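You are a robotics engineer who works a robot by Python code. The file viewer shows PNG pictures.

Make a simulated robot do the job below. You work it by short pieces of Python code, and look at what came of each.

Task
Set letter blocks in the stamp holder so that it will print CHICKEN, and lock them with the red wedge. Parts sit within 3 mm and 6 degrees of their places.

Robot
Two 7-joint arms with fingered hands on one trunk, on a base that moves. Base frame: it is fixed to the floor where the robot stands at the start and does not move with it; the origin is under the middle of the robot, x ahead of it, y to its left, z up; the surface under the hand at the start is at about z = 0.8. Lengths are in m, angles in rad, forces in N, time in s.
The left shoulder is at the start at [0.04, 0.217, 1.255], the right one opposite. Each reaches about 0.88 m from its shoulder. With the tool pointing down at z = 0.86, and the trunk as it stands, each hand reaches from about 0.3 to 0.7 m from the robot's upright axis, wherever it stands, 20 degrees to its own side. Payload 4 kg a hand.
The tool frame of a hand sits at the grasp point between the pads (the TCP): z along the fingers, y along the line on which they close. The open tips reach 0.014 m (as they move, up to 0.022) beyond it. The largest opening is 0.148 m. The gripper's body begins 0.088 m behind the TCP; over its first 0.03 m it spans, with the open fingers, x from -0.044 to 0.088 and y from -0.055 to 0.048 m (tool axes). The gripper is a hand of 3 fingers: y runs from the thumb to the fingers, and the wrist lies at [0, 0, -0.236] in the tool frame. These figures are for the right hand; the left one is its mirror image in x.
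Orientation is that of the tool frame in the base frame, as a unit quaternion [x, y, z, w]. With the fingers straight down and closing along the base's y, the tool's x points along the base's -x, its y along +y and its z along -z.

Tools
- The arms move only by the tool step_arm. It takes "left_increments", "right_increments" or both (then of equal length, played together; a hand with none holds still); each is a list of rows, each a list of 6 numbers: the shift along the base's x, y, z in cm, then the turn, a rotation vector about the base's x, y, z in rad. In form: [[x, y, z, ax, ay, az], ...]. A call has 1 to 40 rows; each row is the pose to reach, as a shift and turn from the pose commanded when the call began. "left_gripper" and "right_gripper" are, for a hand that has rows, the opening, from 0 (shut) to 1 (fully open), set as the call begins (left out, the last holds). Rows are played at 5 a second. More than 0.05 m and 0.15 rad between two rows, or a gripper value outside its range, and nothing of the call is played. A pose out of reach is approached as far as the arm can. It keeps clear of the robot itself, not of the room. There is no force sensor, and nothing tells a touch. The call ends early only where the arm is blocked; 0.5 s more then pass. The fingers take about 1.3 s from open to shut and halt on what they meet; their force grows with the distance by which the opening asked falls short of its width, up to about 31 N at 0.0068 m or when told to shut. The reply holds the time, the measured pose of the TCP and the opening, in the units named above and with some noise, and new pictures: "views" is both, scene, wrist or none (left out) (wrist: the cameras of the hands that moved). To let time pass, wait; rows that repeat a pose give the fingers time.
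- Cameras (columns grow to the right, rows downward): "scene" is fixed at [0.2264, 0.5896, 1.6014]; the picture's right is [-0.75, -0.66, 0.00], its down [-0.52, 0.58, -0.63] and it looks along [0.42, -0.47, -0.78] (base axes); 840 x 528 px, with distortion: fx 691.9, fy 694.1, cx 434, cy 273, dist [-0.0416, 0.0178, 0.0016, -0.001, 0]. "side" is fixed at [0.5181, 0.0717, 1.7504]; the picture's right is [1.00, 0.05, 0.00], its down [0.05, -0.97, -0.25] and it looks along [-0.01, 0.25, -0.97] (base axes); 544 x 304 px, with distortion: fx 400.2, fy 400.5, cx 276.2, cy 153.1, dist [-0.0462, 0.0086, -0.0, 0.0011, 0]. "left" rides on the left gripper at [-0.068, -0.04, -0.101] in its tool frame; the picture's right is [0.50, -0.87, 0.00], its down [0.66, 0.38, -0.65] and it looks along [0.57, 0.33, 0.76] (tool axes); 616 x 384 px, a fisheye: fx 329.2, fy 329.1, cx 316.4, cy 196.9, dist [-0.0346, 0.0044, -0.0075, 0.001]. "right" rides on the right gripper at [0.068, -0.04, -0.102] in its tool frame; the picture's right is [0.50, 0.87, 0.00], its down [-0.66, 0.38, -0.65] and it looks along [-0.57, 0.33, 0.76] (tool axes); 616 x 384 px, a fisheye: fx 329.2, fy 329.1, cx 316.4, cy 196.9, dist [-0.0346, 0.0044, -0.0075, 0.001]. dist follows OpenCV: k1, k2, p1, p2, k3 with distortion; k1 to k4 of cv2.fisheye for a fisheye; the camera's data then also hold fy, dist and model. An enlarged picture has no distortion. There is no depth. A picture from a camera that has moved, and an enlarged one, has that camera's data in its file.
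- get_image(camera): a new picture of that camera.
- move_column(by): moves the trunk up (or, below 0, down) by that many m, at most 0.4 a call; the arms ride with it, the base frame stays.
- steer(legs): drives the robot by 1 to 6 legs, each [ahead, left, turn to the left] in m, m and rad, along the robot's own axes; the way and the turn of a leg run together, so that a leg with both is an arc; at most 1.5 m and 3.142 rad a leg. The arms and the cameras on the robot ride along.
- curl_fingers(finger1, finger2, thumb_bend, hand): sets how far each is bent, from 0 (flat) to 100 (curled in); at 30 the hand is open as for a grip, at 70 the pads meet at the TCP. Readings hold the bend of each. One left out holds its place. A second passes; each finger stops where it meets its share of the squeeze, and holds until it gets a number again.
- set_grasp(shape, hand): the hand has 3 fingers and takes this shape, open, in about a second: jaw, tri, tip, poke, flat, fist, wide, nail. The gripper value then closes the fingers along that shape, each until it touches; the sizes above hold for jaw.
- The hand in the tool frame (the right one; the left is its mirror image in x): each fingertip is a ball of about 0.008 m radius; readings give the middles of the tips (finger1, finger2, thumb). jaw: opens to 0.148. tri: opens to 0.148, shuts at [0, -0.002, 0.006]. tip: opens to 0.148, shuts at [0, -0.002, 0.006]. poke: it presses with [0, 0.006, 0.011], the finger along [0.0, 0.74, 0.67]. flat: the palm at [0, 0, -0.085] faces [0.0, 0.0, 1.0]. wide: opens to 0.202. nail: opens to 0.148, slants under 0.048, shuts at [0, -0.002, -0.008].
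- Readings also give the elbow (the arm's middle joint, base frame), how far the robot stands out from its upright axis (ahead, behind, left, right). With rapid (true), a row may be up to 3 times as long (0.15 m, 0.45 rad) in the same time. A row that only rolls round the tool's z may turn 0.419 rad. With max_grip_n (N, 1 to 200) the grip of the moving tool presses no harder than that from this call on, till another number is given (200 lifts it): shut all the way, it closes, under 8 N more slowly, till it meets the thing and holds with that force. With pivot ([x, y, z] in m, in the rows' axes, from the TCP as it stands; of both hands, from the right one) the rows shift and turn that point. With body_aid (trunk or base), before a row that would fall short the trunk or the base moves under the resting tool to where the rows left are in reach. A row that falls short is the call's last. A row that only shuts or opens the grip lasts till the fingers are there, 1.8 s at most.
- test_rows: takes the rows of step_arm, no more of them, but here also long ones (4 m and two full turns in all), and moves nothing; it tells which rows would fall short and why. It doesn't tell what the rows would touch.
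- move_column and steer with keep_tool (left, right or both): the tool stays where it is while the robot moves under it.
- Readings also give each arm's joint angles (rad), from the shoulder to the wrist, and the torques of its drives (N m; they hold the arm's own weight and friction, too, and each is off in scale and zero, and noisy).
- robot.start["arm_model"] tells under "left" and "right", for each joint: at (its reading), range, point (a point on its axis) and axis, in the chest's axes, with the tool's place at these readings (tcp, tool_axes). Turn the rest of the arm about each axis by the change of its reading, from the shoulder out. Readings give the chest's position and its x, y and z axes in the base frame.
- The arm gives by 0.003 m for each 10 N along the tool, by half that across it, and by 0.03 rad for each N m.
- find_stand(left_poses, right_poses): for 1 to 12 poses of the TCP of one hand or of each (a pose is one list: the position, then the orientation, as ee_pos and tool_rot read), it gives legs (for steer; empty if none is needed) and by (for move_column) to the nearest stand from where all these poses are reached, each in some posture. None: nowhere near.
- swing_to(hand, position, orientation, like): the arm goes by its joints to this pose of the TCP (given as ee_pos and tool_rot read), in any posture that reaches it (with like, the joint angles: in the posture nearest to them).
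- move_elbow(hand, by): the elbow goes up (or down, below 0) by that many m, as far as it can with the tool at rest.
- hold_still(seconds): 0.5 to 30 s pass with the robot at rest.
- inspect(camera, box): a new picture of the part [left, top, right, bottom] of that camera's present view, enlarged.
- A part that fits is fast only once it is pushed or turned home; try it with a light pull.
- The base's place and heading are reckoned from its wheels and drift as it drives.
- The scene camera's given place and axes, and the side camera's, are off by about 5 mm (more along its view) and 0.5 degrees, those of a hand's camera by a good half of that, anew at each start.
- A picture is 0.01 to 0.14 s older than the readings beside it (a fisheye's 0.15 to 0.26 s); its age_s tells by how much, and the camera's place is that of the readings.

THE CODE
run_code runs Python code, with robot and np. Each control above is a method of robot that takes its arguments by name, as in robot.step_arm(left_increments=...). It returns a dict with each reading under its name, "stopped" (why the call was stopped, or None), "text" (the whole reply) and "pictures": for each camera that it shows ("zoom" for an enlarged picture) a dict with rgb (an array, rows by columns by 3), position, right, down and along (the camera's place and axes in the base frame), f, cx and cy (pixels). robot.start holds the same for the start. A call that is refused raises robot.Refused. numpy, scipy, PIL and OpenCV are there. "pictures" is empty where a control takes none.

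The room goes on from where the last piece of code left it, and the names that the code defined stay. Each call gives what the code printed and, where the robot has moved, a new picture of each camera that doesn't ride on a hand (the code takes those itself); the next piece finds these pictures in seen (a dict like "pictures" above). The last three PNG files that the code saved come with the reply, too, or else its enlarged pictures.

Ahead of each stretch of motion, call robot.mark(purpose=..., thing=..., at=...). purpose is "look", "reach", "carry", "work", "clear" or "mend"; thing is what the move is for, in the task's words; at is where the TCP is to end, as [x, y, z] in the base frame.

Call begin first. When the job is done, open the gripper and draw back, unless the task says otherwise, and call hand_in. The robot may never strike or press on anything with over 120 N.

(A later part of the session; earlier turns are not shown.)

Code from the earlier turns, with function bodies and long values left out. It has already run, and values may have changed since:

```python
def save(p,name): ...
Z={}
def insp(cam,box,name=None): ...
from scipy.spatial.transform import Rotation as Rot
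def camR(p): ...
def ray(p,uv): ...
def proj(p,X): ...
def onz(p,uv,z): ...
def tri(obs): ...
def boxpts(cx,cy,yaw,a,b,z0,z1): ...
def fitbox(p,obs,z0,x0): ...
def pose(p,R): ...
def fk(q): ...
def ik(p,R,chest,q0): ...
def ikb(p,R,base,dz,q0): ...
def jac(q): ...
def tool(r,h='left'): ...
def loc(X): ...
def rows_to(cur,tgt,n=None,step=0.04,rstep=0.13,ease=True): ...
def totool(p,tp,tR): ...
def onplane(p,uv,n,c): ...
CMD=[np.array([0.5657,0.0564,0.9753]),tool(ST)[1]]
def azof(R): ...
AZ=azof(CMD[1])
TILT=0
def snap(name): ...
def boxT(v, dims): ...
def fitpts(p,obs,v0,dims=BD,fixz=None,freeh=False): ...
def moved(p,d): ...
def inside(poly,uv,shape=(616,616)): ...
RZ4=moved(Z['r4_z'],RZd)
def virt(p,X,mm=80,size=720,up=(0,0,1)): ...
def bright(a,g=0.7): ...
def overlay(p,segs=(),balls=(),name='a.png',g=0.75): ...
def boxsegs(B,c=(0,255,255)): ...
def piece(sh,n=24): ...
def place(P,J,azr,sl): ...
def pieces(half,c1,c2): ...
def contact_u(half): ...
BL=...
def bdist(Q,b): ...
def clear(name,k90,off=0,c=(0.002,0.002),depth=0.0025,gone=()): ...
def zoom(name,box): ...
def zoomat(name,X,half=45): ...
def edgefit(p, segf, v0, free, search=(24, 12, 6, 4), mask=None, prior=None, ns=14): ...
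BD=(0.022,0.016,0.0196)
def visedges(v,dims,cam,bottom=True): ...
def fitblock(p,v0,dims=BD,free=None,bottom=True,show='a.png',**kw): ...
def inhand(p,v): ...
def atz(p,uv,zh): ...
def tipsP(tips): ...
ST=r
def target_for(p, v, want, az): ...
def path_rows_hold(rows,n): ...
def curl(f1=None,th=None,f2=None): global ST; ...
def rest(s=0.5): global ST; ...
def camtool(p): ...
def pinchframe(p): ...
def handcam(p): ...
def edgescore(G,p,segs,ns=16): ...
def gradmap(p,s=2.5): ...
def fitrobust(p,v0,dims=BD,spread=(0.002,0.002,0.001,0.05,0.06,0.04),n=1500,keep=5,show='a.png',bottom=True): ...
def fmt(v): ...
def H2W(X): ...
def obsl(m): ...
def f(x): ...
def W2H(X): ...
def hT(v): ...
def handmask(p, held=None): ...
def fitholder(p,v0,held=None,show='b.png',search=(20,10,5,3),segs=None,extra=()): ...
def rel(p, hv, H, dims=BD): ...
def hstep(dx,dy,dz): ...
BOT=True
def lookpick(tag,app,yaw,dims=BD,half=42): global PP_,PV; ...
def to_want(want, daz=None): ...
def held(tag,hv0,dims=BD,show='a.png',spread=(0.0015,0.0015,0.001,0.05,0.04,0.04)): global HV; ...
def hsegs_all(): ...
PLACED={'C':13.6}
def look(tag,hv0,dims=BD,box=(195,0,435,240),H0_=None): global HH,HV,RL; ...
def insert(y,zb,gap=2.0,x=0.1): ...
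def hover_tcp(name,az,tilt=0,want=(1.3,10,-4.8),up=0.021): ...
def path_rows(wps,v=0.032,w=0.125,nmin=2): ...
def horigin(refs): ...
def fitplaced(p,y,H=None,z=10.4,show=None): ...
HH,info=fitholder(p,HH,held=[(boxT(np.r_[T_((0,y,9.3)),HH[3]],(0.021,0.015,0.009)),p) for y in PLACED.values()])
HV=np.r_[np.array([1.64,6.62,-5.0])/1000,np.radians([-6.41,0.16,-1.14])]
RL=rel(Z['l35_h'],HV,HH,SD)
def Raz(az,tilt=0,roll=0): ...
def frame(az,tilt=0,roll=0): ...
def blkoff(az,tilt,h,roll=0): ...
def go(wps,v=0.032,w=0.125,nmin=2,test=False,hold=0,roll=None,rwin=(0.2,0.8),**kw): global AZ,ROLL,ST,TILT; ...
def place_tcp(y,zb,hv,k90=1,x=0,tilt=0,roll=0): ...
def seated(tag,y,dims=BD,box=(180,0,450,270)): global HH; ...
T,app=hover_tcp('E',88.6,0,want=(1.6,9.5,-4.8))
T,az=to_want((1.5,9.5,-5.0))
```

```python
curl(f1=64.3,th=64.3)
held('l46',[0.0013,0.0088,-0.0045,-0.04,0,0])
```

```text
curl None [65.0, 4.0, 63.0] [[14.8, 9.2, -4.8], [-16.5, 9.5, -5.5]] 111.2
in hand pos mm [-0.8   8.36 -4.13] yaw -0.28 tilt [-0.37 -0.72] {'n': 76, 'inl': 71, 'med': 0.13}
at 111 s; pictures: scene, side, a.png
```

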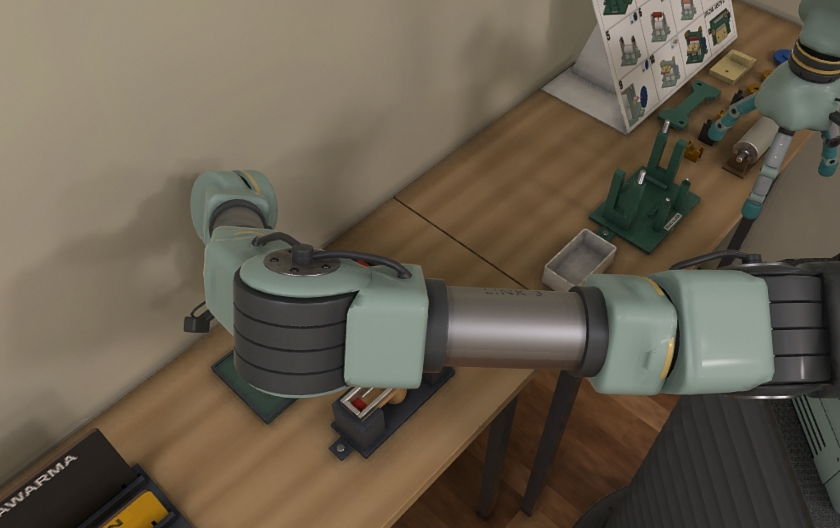

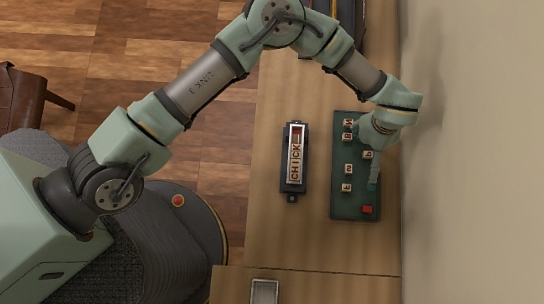

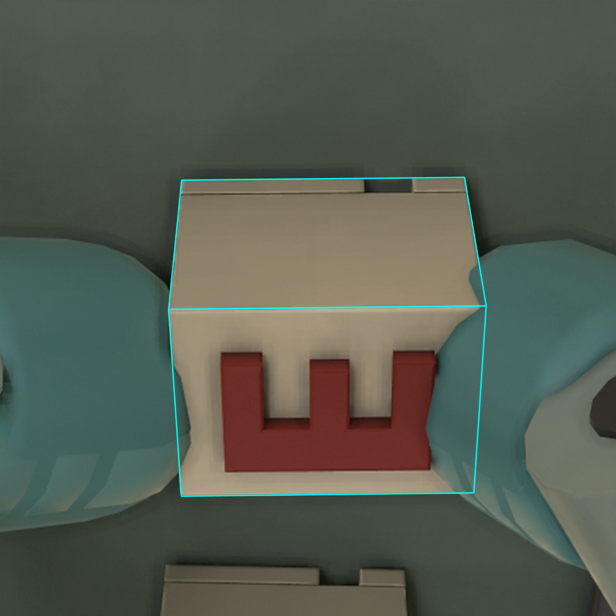

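```python
T,az=place_tcp(102.5,4.5,HV)
robot.mark(purpose='carry',thing='letter block E',at=[float(x) for x in T+[0,-0.008,-0.012]])
go([(CMD[0]+[0,0,0.022],AZ,0,2)],nmin=3)
held('l47',HV); print(tipsP(ST['left_fingertips']))
```

```text
rows 3 stopped None t 112.4 pos [0.7307 0.341  0.8545] err mm [ 0.2  1.9 -0.4] rot err deg [-0.3   0.17  0.05] q [ 0.55  1.82 -1.01  1.48 -1.68  1.36  0.62] elbow [0.4829, 0.4353, 1.2001]
in hand pos mm [-1.4   7.85 -4.36] yaw -0.71 tilt [0.63 0.33] {'n': 75, 'inl': 64, 'med': 0.38}
[[  14.8    9.2   -4.8]
 [   0.3 -109.3   12. ]
 [ -16.5    9.5   -5.5]]
at 112 s; pictures: scene, side, a.png
```

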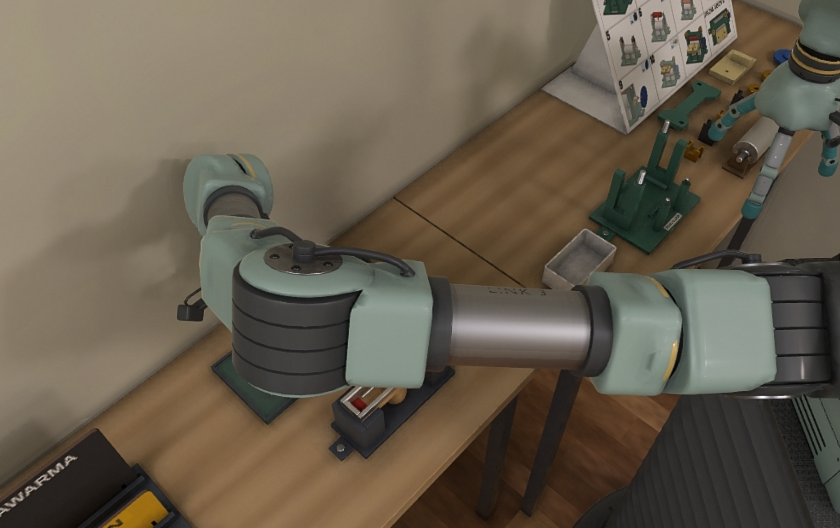

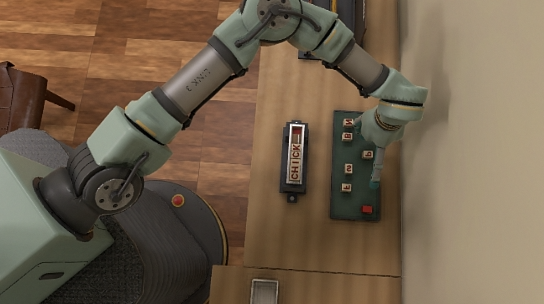

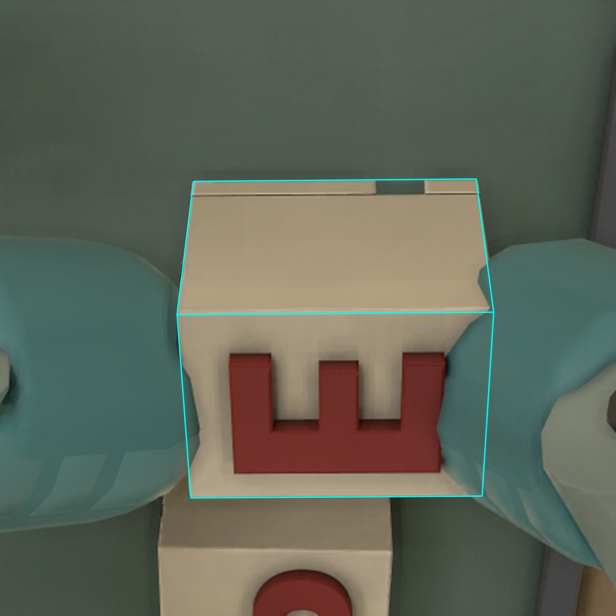

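```python
T,az=place_tcp(102.5,4.5,HV); print(T,az)
go([([0.70,0.335,0.898],89.5,0),([0.59,0.321,0.922],az,0),(T+[0.001,0,0.014],az,0,2),(T,az,0,2)],hold=2)
look('l48',HV,box=(180,0,450,270));
```

```text
[0.552  0.3178 0.8992] 88.08947920415807
rows 14 stopped None t 115.3 pos [0.5503 0.3189 0.8973] err mm [-1.7  1.1 -1.9] rot err deg [-0.29  0.18  0.06] q [ 0.77  2.22 -1.27  2.24 -1.74  1.18  1.04] elbow [0.3755, 0.4818, 1.2834]
in hand pos mm [-1.46  8.36 -3.8 ] yaw -0.59 tilt [-0.88  0.69] {'n': 71, 'inl': 66, 'med': 0.17}
holder [ 0.5483  0.222   0.8708 -0.0267] {'n': 165, 'inl': 154, 'med': 0.57}
{'top': array([ -0.07, 104.76,  23.55]), 'bot': array([  0.11, 104.37,   3.95]), 'yaw': np.float64(0.17), 'lean': array([-0.5 ,  1.16])}
at 115 s; pictures: scene, side, a.png, b.png
```

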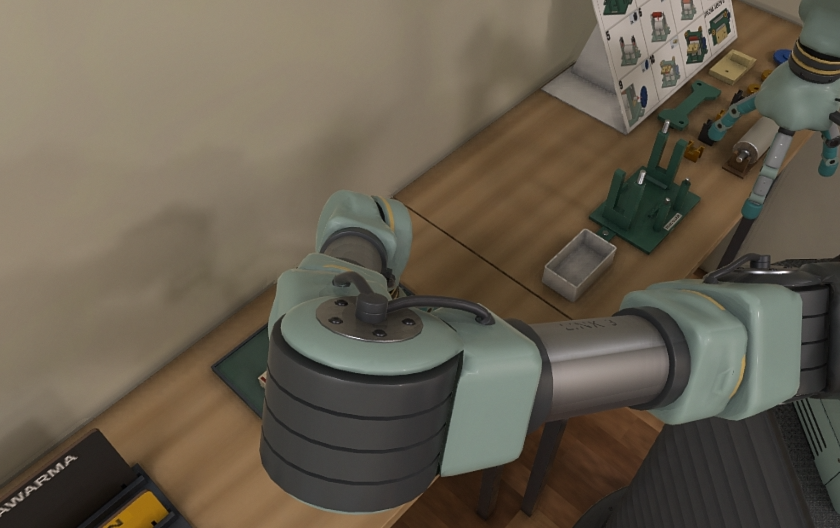

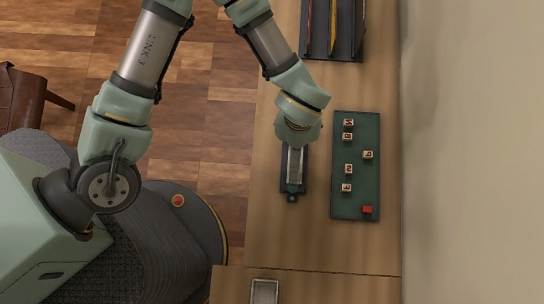

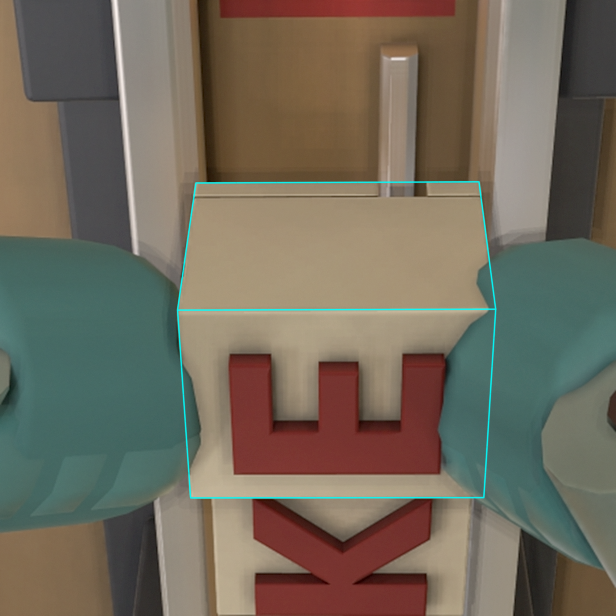

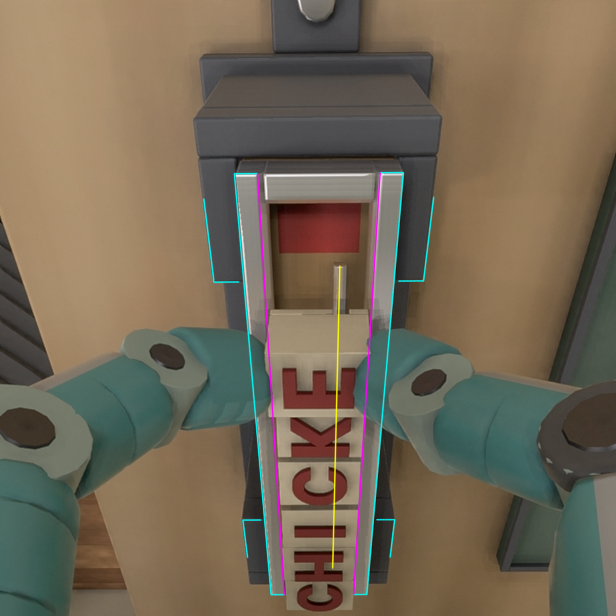

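```python
def slidein(y,zb,free=2.5):
    dx=0.1-(RL['bot'][0]+RL['top'][0])/2; dz=zb-RL['bot'][2]; dy=y-RL['top'][1]; az=AZ-0.8*RL['yaw']
    go([(CMD[0]+hstep(dx,-0.3*free,-2),az,TILT,1.5),(CMD[0]+hstep(dx,-free,dz+0.5),az,TILT,2.5),(CMD[0]+hstep(dx,dy,dz),az,TILT,2.5)],v=0.005,hold=2)
slidein(94.0,-6.2,free=3.5)
PLACED.update(C1=62,K=78)
look('l49',HV,box=(180,0,450,270));
```

```text
rows 11 stopped None t 117.6 pos [0.5502 0.3071 0.8884] err mm [-1.6  0.  -0.6] rot err deg [-0.14  0.22  0.2 ] q [ 0.76  2.17 -1.27  2.26 -1.78  1.17  1.11] elbow [0.3867, 0.4833, 1.2756]
in hand pos mm [-1.47  8.83 -4.09] yaw -0.66 tilt [ 0.12 -0.6 ] {'n': 79, 'inl': 65, 'med': 0.24}
holder [ 0.548   0.2212  0.87   -0.0265] {'n': 166, 'inl': 160, 'med': 0.52}
{'top': array([ 0.65, 93.48, 13.03]), 'bot': array([ 0.36, 93.45, -6.57]), 'yaw': np.float64(0.23), 'lean': array([0.86, 0.09])}
at 118 s; pictures: scene, side, a.png, b.png
```

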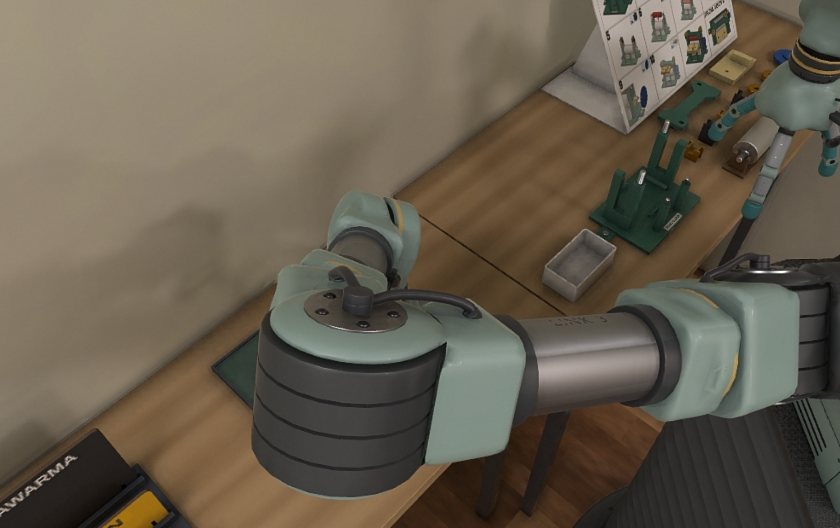

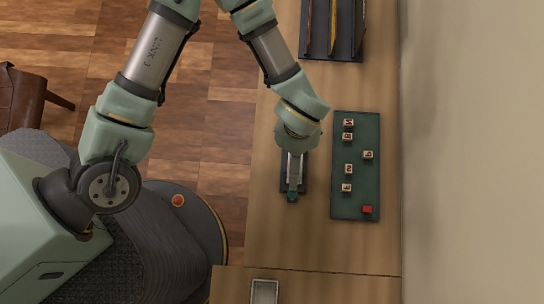

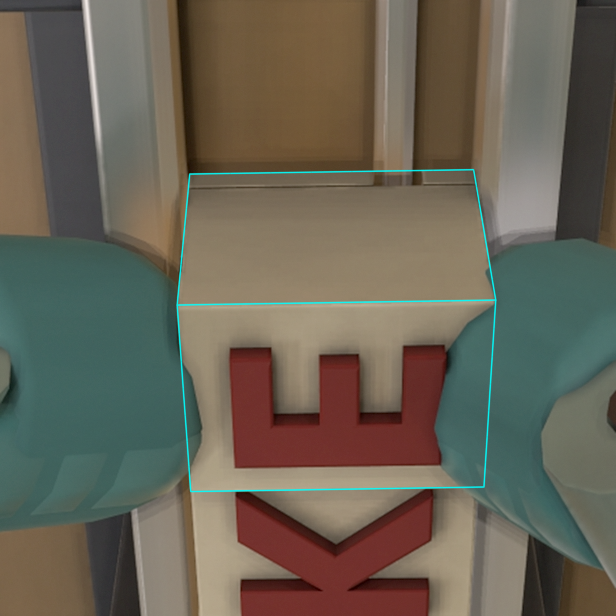

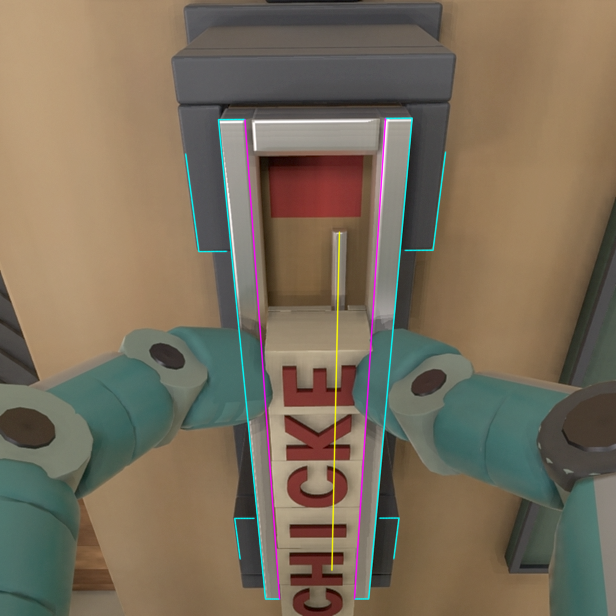

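```python
robot.mark(purpose='clear',thing='letter block E',at=[float(x) for x in CMD[0]+[0,0,0.025]])
curl(f1=61,th=59.7)
seated('l50',94.6)
```

```text
curl None [61.0, 4.0, 59.0] [[22.0, 13.4, -5.7], [-25.1, 14.1, -6.1]] 118.8
seated top [-0.12 93.38  9.77] yaw 0.51 tilt [ 0.02 -0.35] {'n': 97, 'inl': 89, 'med': 0.31}
at 119 s; pictures: scene, side, b.png, a.png
```

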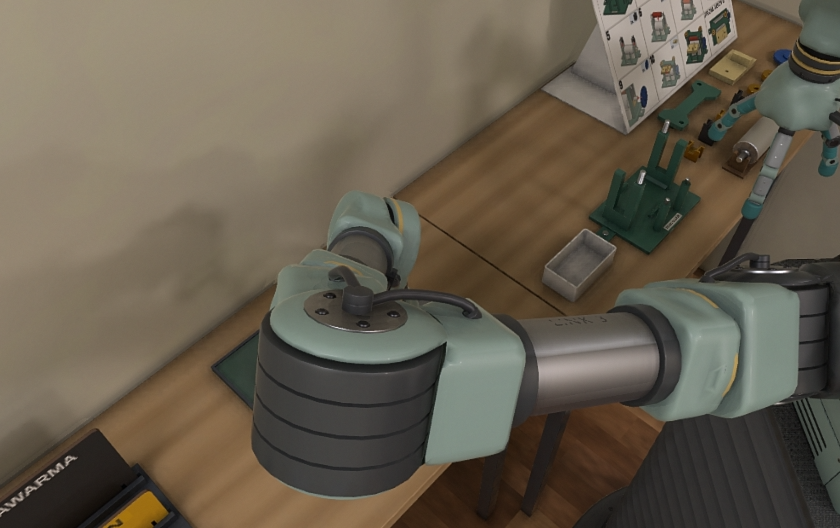

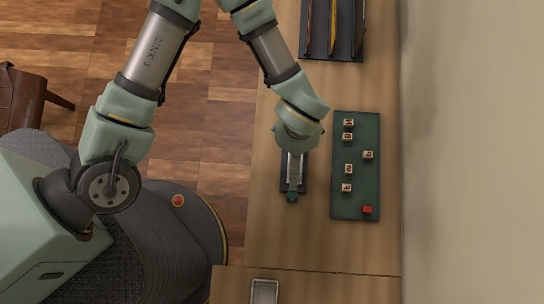

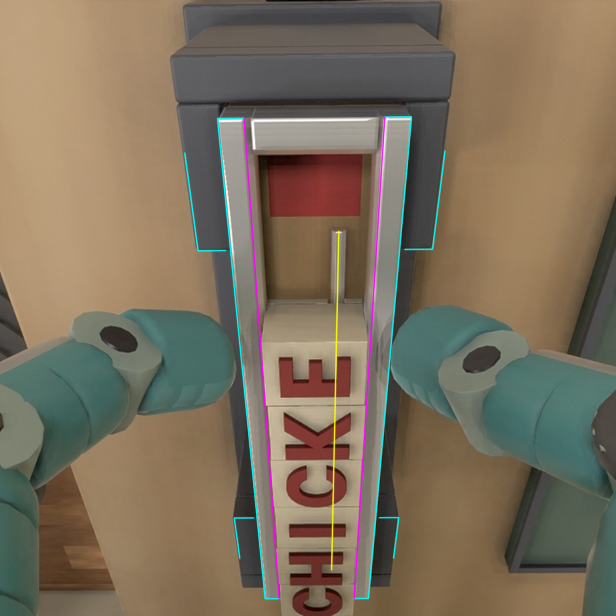

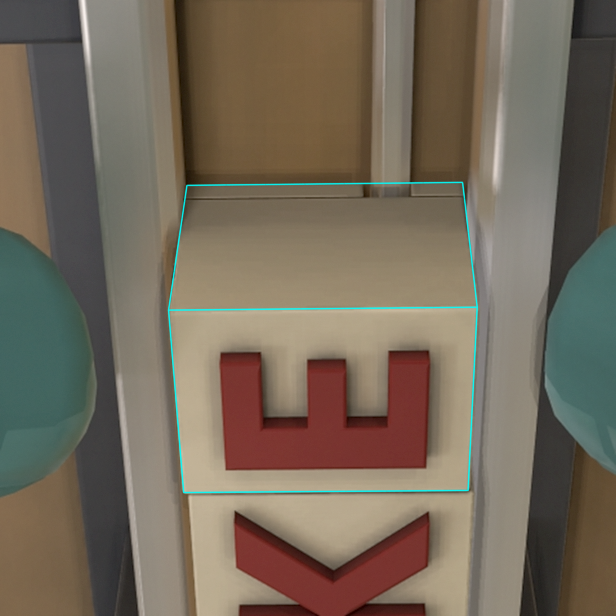

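```python
PLACED.update(C1=61.5,K=77.5,E=93.4)
T,app=hover_tcp('N',90.5,0,want=(1.3,9.8,-4.8)); print(T,app)
robot.mark(purpose='reach',thing='letter block N',at=[float(x) for x in T-[0,0,0.021]])
go([(CMD[0]+[0,0,0.026],AZ,0,2),([0.595,0.335,0.919],89,0),([0.665,0.372,0.888],90.5,0),(T,90.5,0,2.5)]); curl(f1=61,th=61)
lookpick('l51',app,0.01); snap('l51')
```

```text
[0.6824 0.3796 0.8541] [0.6807 0.3894 0.828 ]
rows 11 stopped None t 121.5 pos [0.6821 0.3804 0.8518] err mm [-0.3  0.8 -2.3] rot err deg [ 0.07  0.36 -0.09] q [ 0.69  1.96 -1.27  1.63 -1.59  1.22  0.65] elbow [0.4496, 0.4633, 1.2263]
curl None [61.0, 4.0, 61.0] [[21.0, 13.5, -5.1], [-22.1, 12.5, -5.7]] 122.3
block [0.6793 0.3884 0.8284 0.0033] 0.19 {'n': 98, 'inl': 95, 'med': 0.38} in hand (array([  0.27,   7.82, -25.45]), -0.25, array([ 0.26, -0.05]))
at 122 s; pictures: scene, side, a.png, l51.png
```

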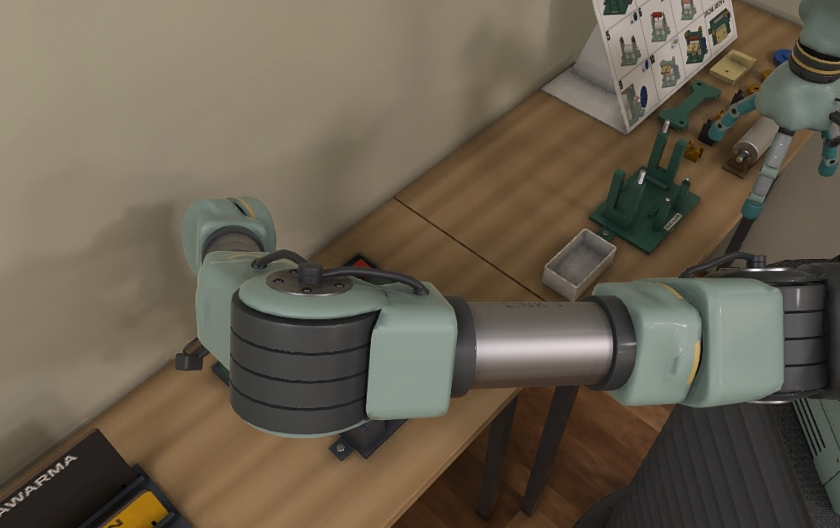

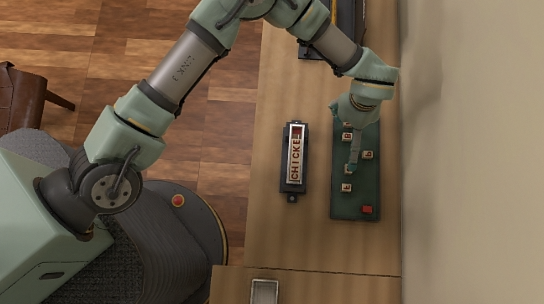

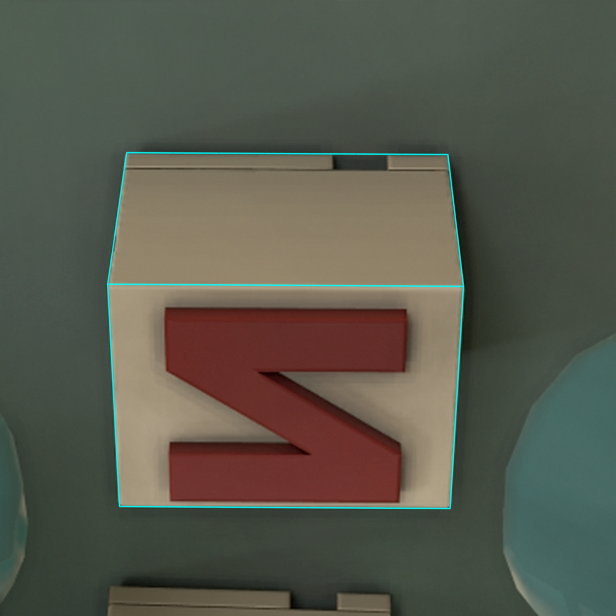

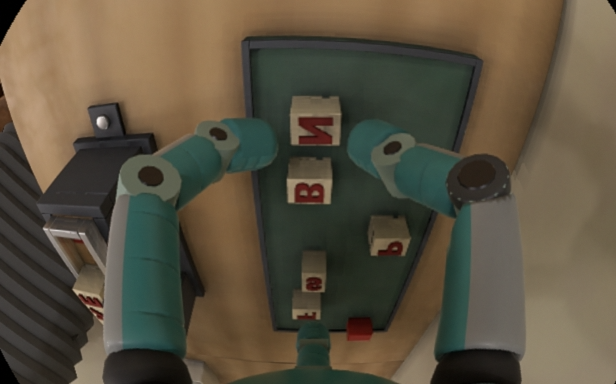

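```python
T,az=to_want((1.2,9.5,-5.2)); print(T-CMD[0],az)
go([(T+[0,0,0.014],az,TILT,2),(T,az,TILT)],v=0.007,hold=1)
lookpick('l52',PV[:3],PV[3]); snap('l52')
```

```text
[ 0.0008 -0.0017 -0.0203] 90.25
rows 8 stopped None t 124.2 pos [0.6804 0.3779 0.833 ] err mm [-2.8 -0.  -0.8] rot err deg [-0.04  0.16  0.16] q [ 0.69  1.93 -1.31  1.62 -1.59  1.16  0.68] elbow [0.4509, 0.4608, 1.2153]
block [0.6799 0.3873 0.8276 0.0034] 0.19 {'n': 96, 'inl': 95, 'med': 0.39} in hand (array([ 0.86,  9.36, -6.52]), -0.31, array([ 0.27, -0.03]))
at 124 s; pictures: scene, side, a.png, l52.png
```

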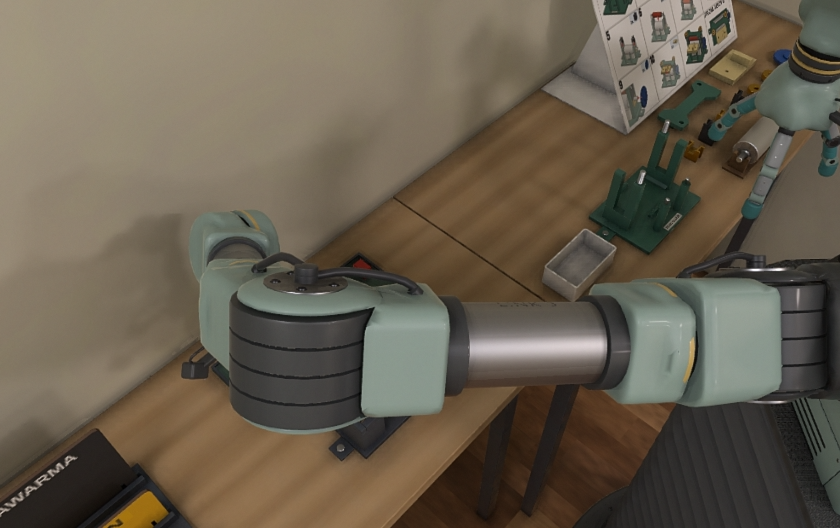

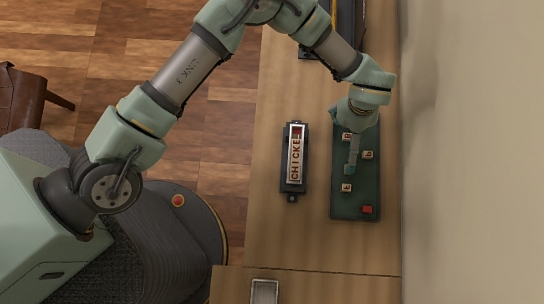

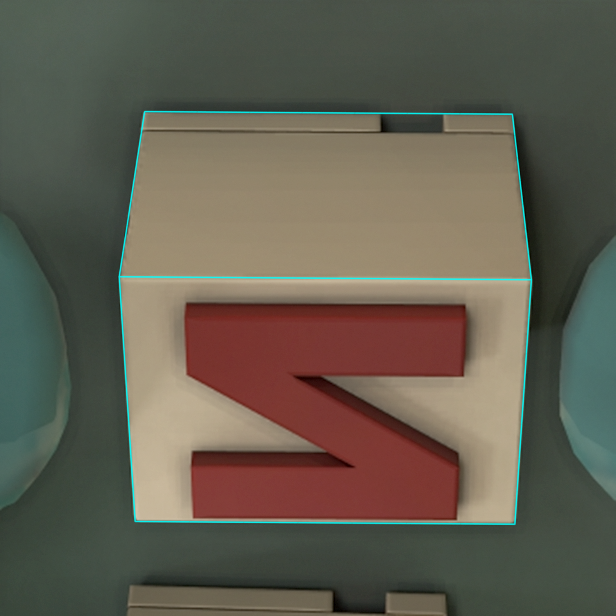

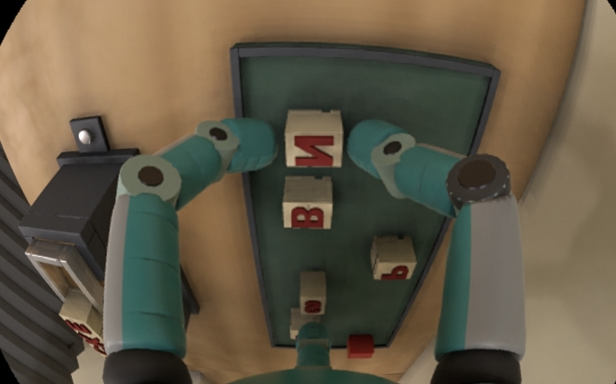

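```python
curl(f1=64.3,th=64.3)
held('l53',[0.001,0.008,-0.0053,-0.03,0,0])
```

```text
curl None [64.0, 4.0, 63.0] [[16.7, 8.5, -6.6], [-17.5, 9.2, -5.3]] 125.3
in hand pos mm [ 1.56  7.37 -4.53] yaw -3.69 tilt [-1.19 -0.37] {'n': 80, 'inl': 75, 'med': 0.19}
at 125 s; pictures: scene, side, a.png
```

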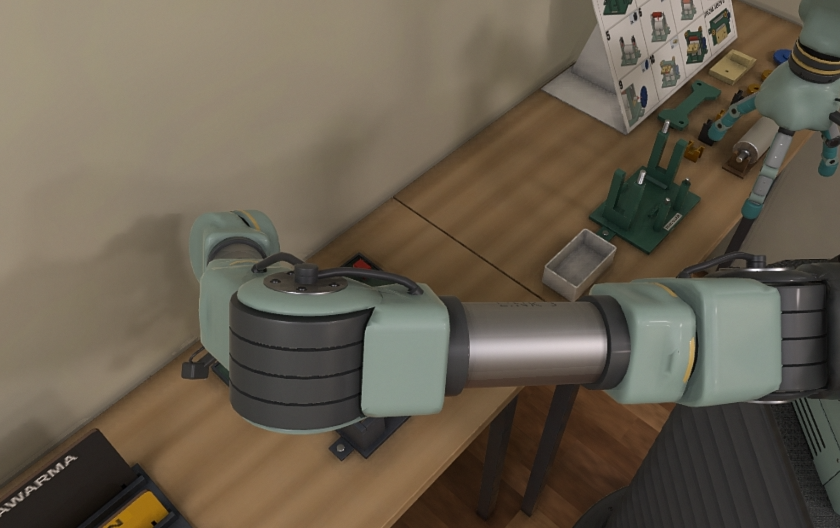

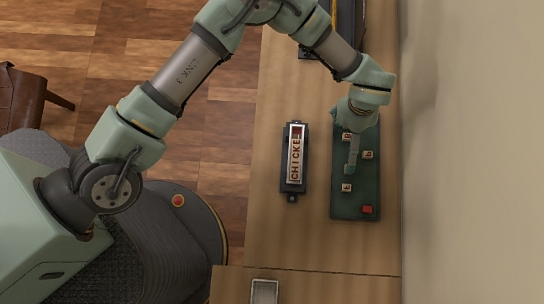

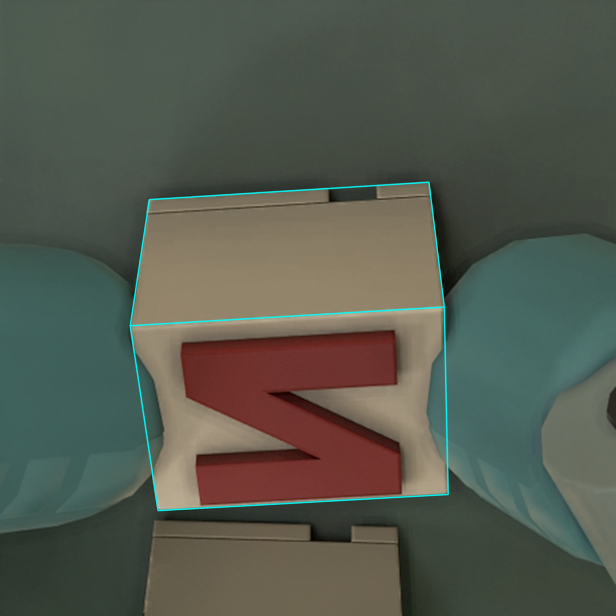

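```python
T,az=place_tcp(114.5,4.5,HV); print(T,az)
robot.mark(purpose='carry',thing='letter block N',at=[float(x) for x in T+[0,-0.005,-0.012]])
go([(CMD[0]+[0,0,0.03],AZ,0,2),([0.655,0.37,0.905],88.5,0),([0.585,0.342,0.922],az+0.5,0),(T+[0.001,0.001,0.014],az,0,2),(T,az,0,2)],hold=2)
look('l54',HV,box=(180,0,450,270));
```

```text
[0.5547 0.3302 0.8994] 85.10895239255521
rows 14 stopped None t 128.3 pos [0.5529 0.3295 0.8977] err mm [-1.8 -0.7 -1.7] rot err deg [-0.17  0.38  0.21] q [ 0.78  2.22 -1.29  2.21 -1.72  1.18  0.94] elbow [0.3704, 0.4837, 1.2813]
in hand pos mm [ 1.18  7.28 -5.  ] yaw -1.83 tilt [ 0.36 -0.22] {'n': 79, 'inl': 57, 'med': 0.5}
holder [ 0.5493  0.222   0.8722 -0.026 ] {'n': 132, 'inl': 132, 'med': 0.56}
{'top': array([ -0.08, 115.42,  21.91]), 'bot': array([ -0.3 , 115.53,   2.31]), 'yaw': np.float64(-1.35), 'lean': array([ 0.65, -0.31])}
at 128 s; pictures: scene, side, a.png, b.png
```

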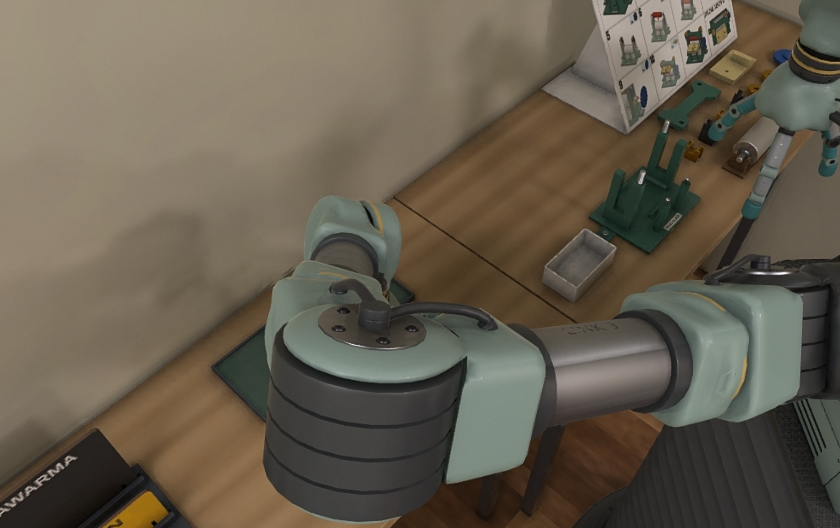

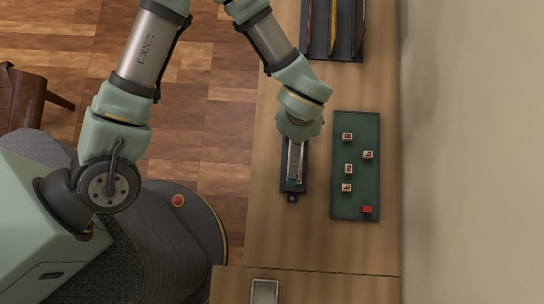

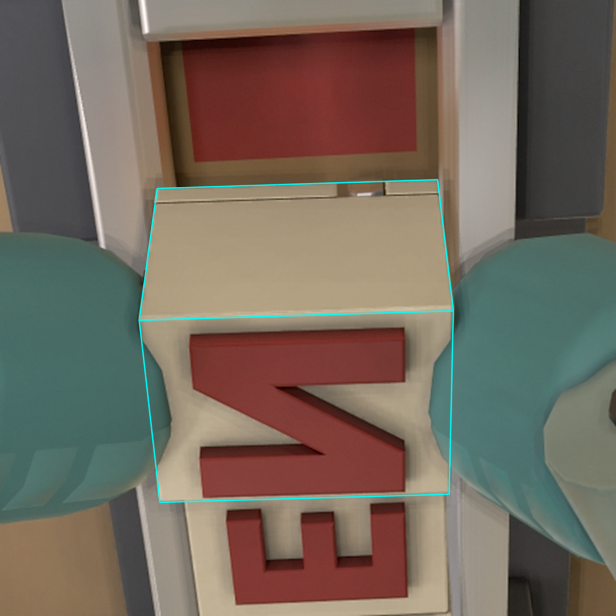

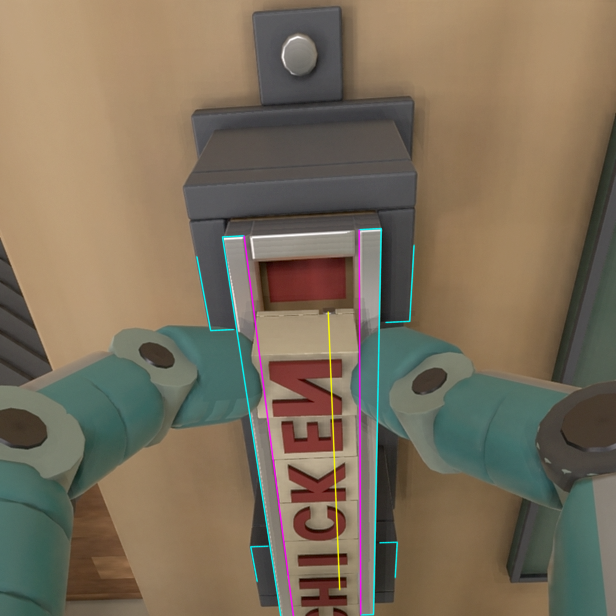

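```python
slidein(109.5,-6.6,free=2.0)
look('l55',HV,box=(180,0,450,270));
```

```text
rows 11 stopped None t 130.5 pos [0.5543 0.3234 0.8902] err mm [-0.5 -0.9 -0.2] rot err deg [0.02 0.26 0.06] q [ 0.78  2.2  -1.3   2.22 -1.76  1.17  1.  ] elbow [0.3748, 0.4859, 1.2762]
in hand pos mm [ 1.33  7.4  -5.44] yaw -1.80 tilt [ 0.13 -0.76] {'n': 80, 'inl': 72, 'med': 0.27}
holder [ 0.5496  0.2218  0.8726 -0.0258] {'n': 146, 'inl': 146, 'med': 0.56}
{'top': array([  0.63, 108.96,  13.59]), 'bot': array([  0.25, 109.05,  -6.01]), 'yaw': np.float64(-0.43), 'lean': array([ 1.11, -0.25])}
at 131 s; pictures: scene, side, a.png, b.png
```

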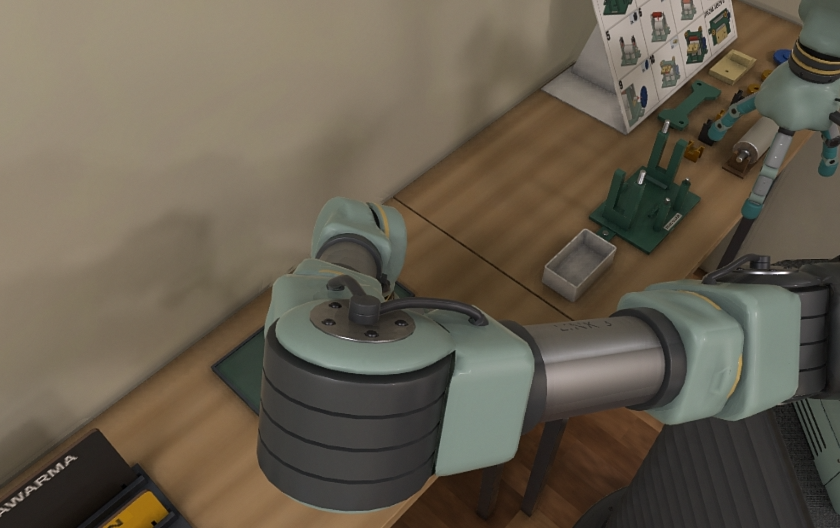

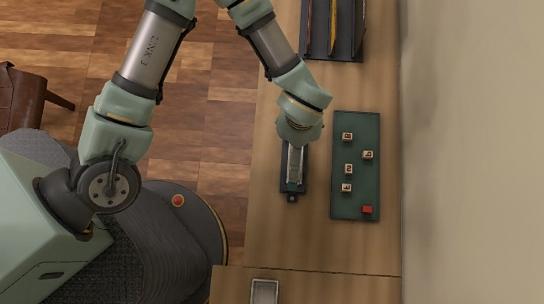

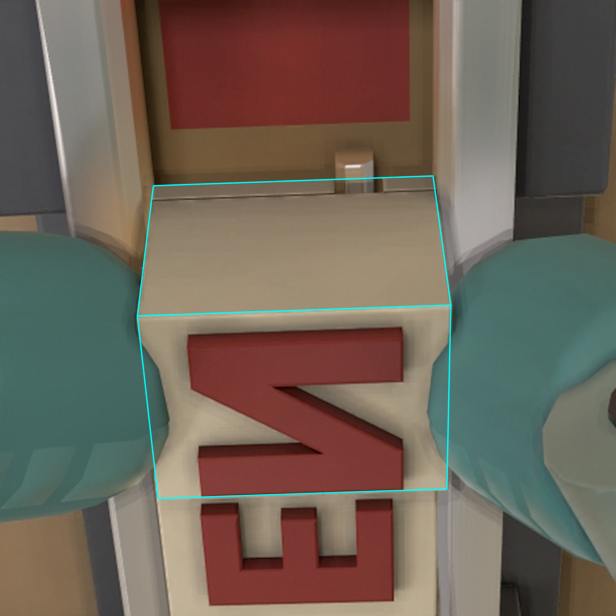

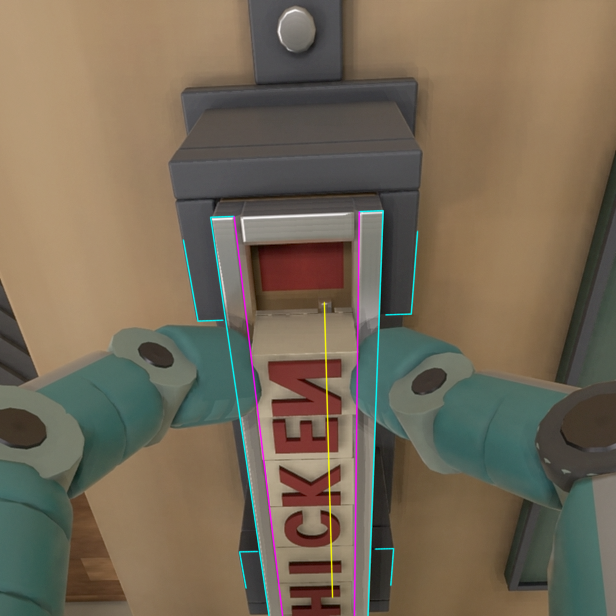

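```python
go([(CMD[0]+hstep(-0.3,-0.6,-1.6),AZ+0.3)],nmin=1)
robot.mark(purpose='clear',thing='letter block N',at=[float(x) for x in CMD[0]+[0,0,0.025]])
curl(f1=61,th=61)
seated('l56',109.9)
```

```text
rows 1 stopped None t 131.1 pos [0.5536 0.3218 0.8881] err mm [-0.9 -1.9 -0.7] rot err deg [ 0.02  0.26 -0.24] q [ 0.78  2.19 -1.3   2.22 -1.76  1.16  1.02] elbow [0.3816, 0.4864, 1.2753]
curl None [61.0, 4.0, 61.0] [[22.1, 12.2, -5.5], [-21.8, 12.7, -5.0]] 132.6
seated top [  0.36 109.85  10.02] yaw 0.16 tilt [-0.3  -0.25] {'n': 97, 'inl': 92, 'med': 0.4}
at 133 s; pictures: scene, side, b.png, a.png
```

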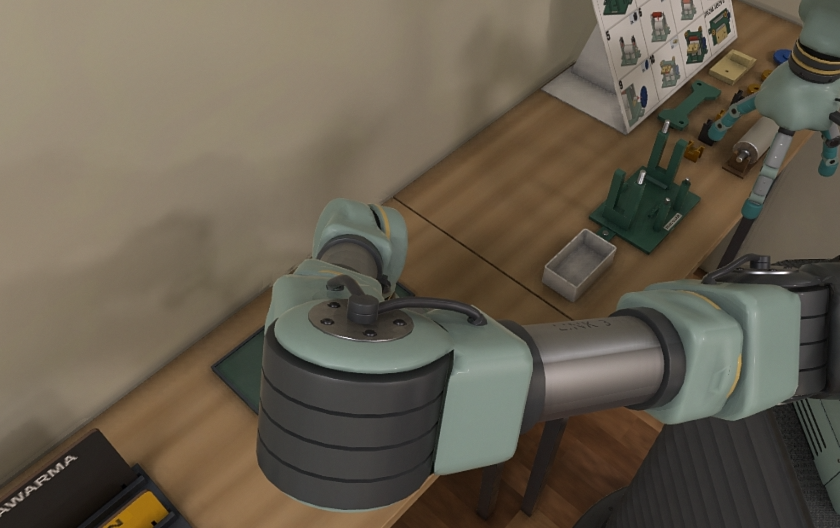

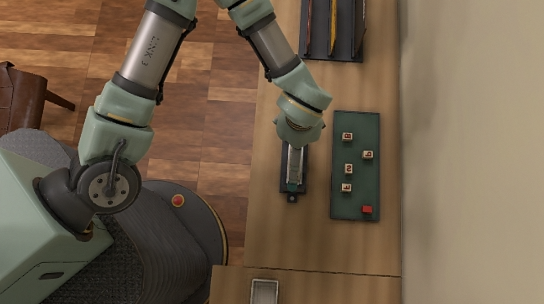

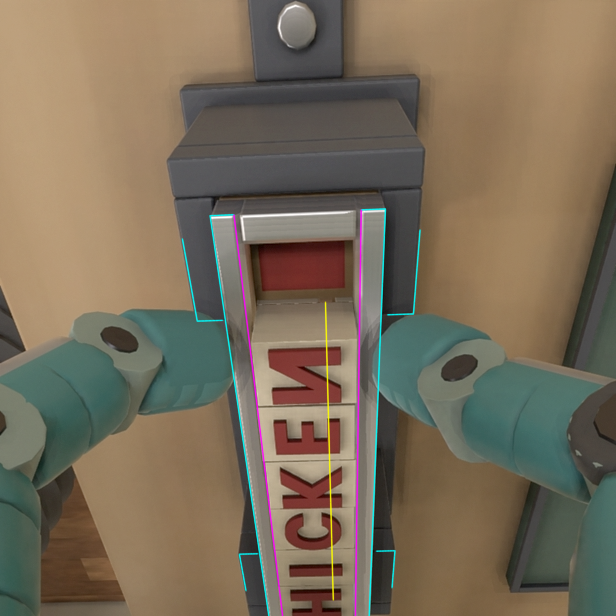

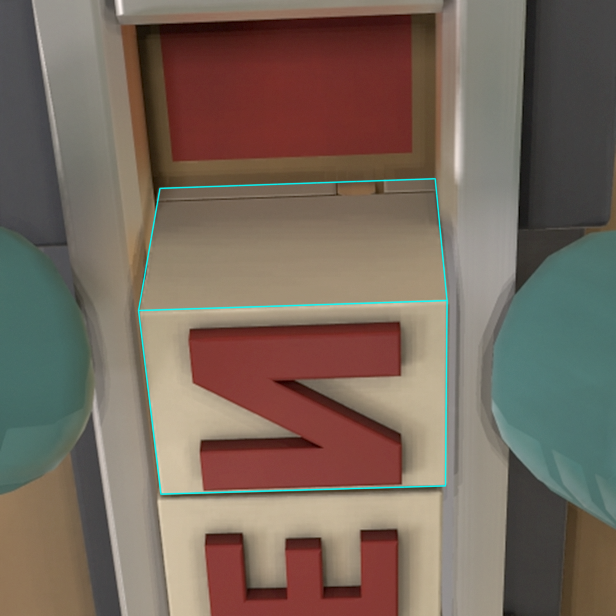

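```python
PLACED['N']=109.8
T,app=hover_tcp('W',87.9,0,want=(1.2,9.5,-4.8)); print(T,app)
robot.mark(purpose='reach',thing='red wedge',at=[float(x) for x in T-[0,0,0.021]])
go([(CMD[0]+[0,0,0.026],AZ,0,2),([0.60,0.285,0.92],86.8,0),([0.70,0.185,0.89],87.9,0),(T,87.9,0,2.5)],hold=2)
p=zoomat('l57_c',app-[0,0,0.008],42); overlay(p,name='a.png'); snap('l57')
```

```text
[0.724  0.1657 0.8541] [0.7229 0.1752 0.828 ]
rows 15 stopped None t 135.6 pos [0.727  0.1666 0.8543] err mm [3.  0.9 0.2] rot err deg [-0.04  0.16  0.19] q [ 0.46  1.39 -0.39  1.63 -2.41  2.02  0.77] elbow [0.5352, 0.3791, 1.0758]
at 136 s; pictures: scene, side, a.png, l57.png
```

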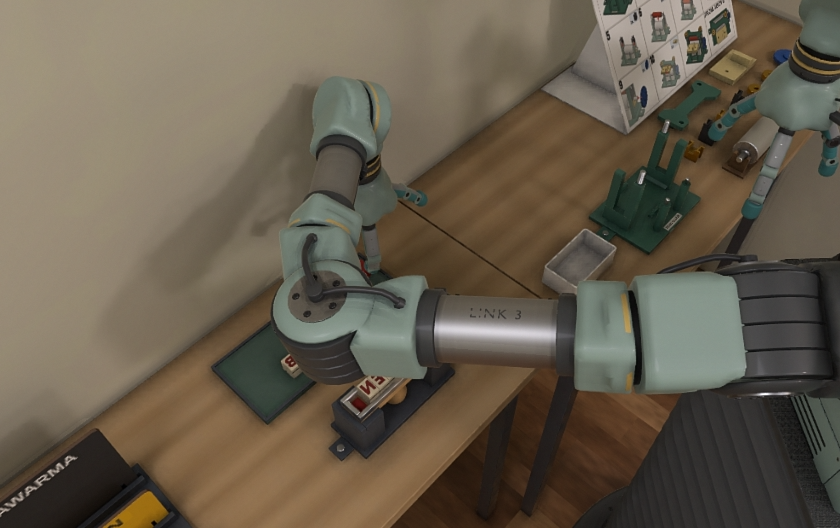

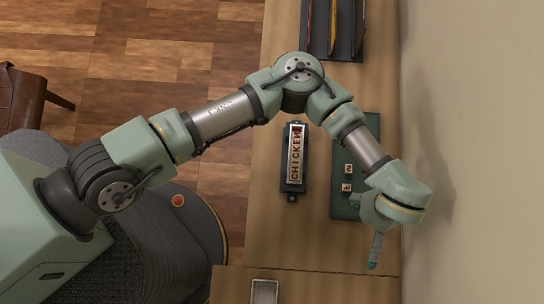

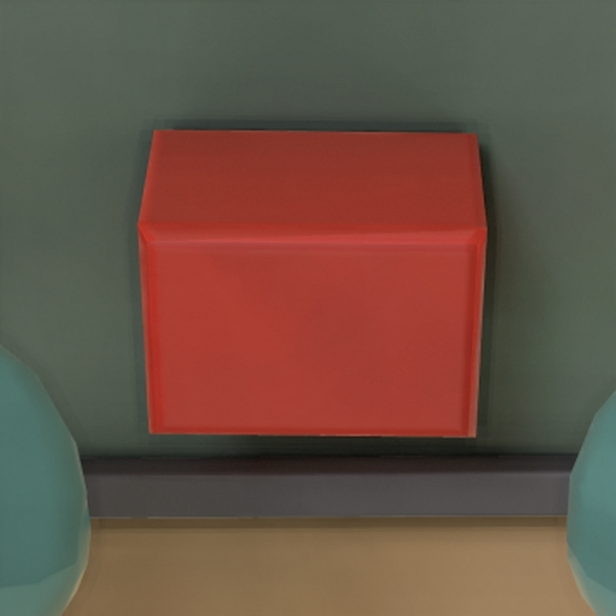

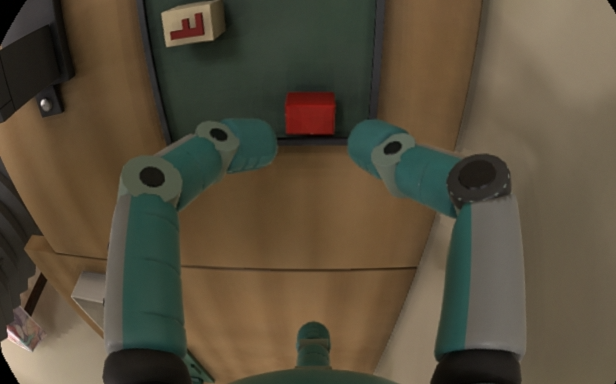

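```python
p=Z['l57_c']; o={(-1,1,'t'):(138,229),(1,1,'t'):(488,233),(1,-1,'t'):(476,439),(-1,-1,'t'):(148,435),(-1,1,'b'):(154,130),(1,1,'b'):(477,133)}
print(fitpts(p,o,[0.723,0.175,0.828,-0.03],dims=(0.022,0.015,0.016),freeh=True))
q=zoomat('l57_F',[0.674,0.225,0.82],40); vF,info=fitrobust(q,[0.674,0.225,0.828,-0.02],spread=(0.002,0.002,0.001,0.03),show='b.png'); print(vF,info)
print(fitpts(Z['c_w'],{(1,-1,'t'):(384,112),(1,1,'t'):(270,200),(-1,1,'t'):(428,318),(-1,-1,'t'):(541,234),(1,1,'b'):(284,296),(-1,-1,'b'):(550,337)},[0.73,0.18,0.826,-0.03],dims=(0.022,0.015,0.016),freeh=True,fixz=0.826))
V=virt(RZ4,[0.725,0.181,0.82],mm=50,size=700); overlay(V,boxsegs(boxT([0.725,0.181,0.828,-0.037],(0.022,0.015,0.0196))),name='c.png')
```

```text
(array([ 0.7228,  0.1769,  0.8246, -0.0441]), array([0.022 , 0.0147, 0.0154]), np.float64(0.9))
[ 0.6741  0.2261  0.8252 -0.0218] {'n': 126, 'inl': 99, 'med': 0.74}
(array([ 0.73  ,  0.1809,  0.826 , -0.033 ]), array([0.022 , 0.0148, 0.0155]), np.float64(2.9))
at 136 s; pictures: b.png, c.png
```

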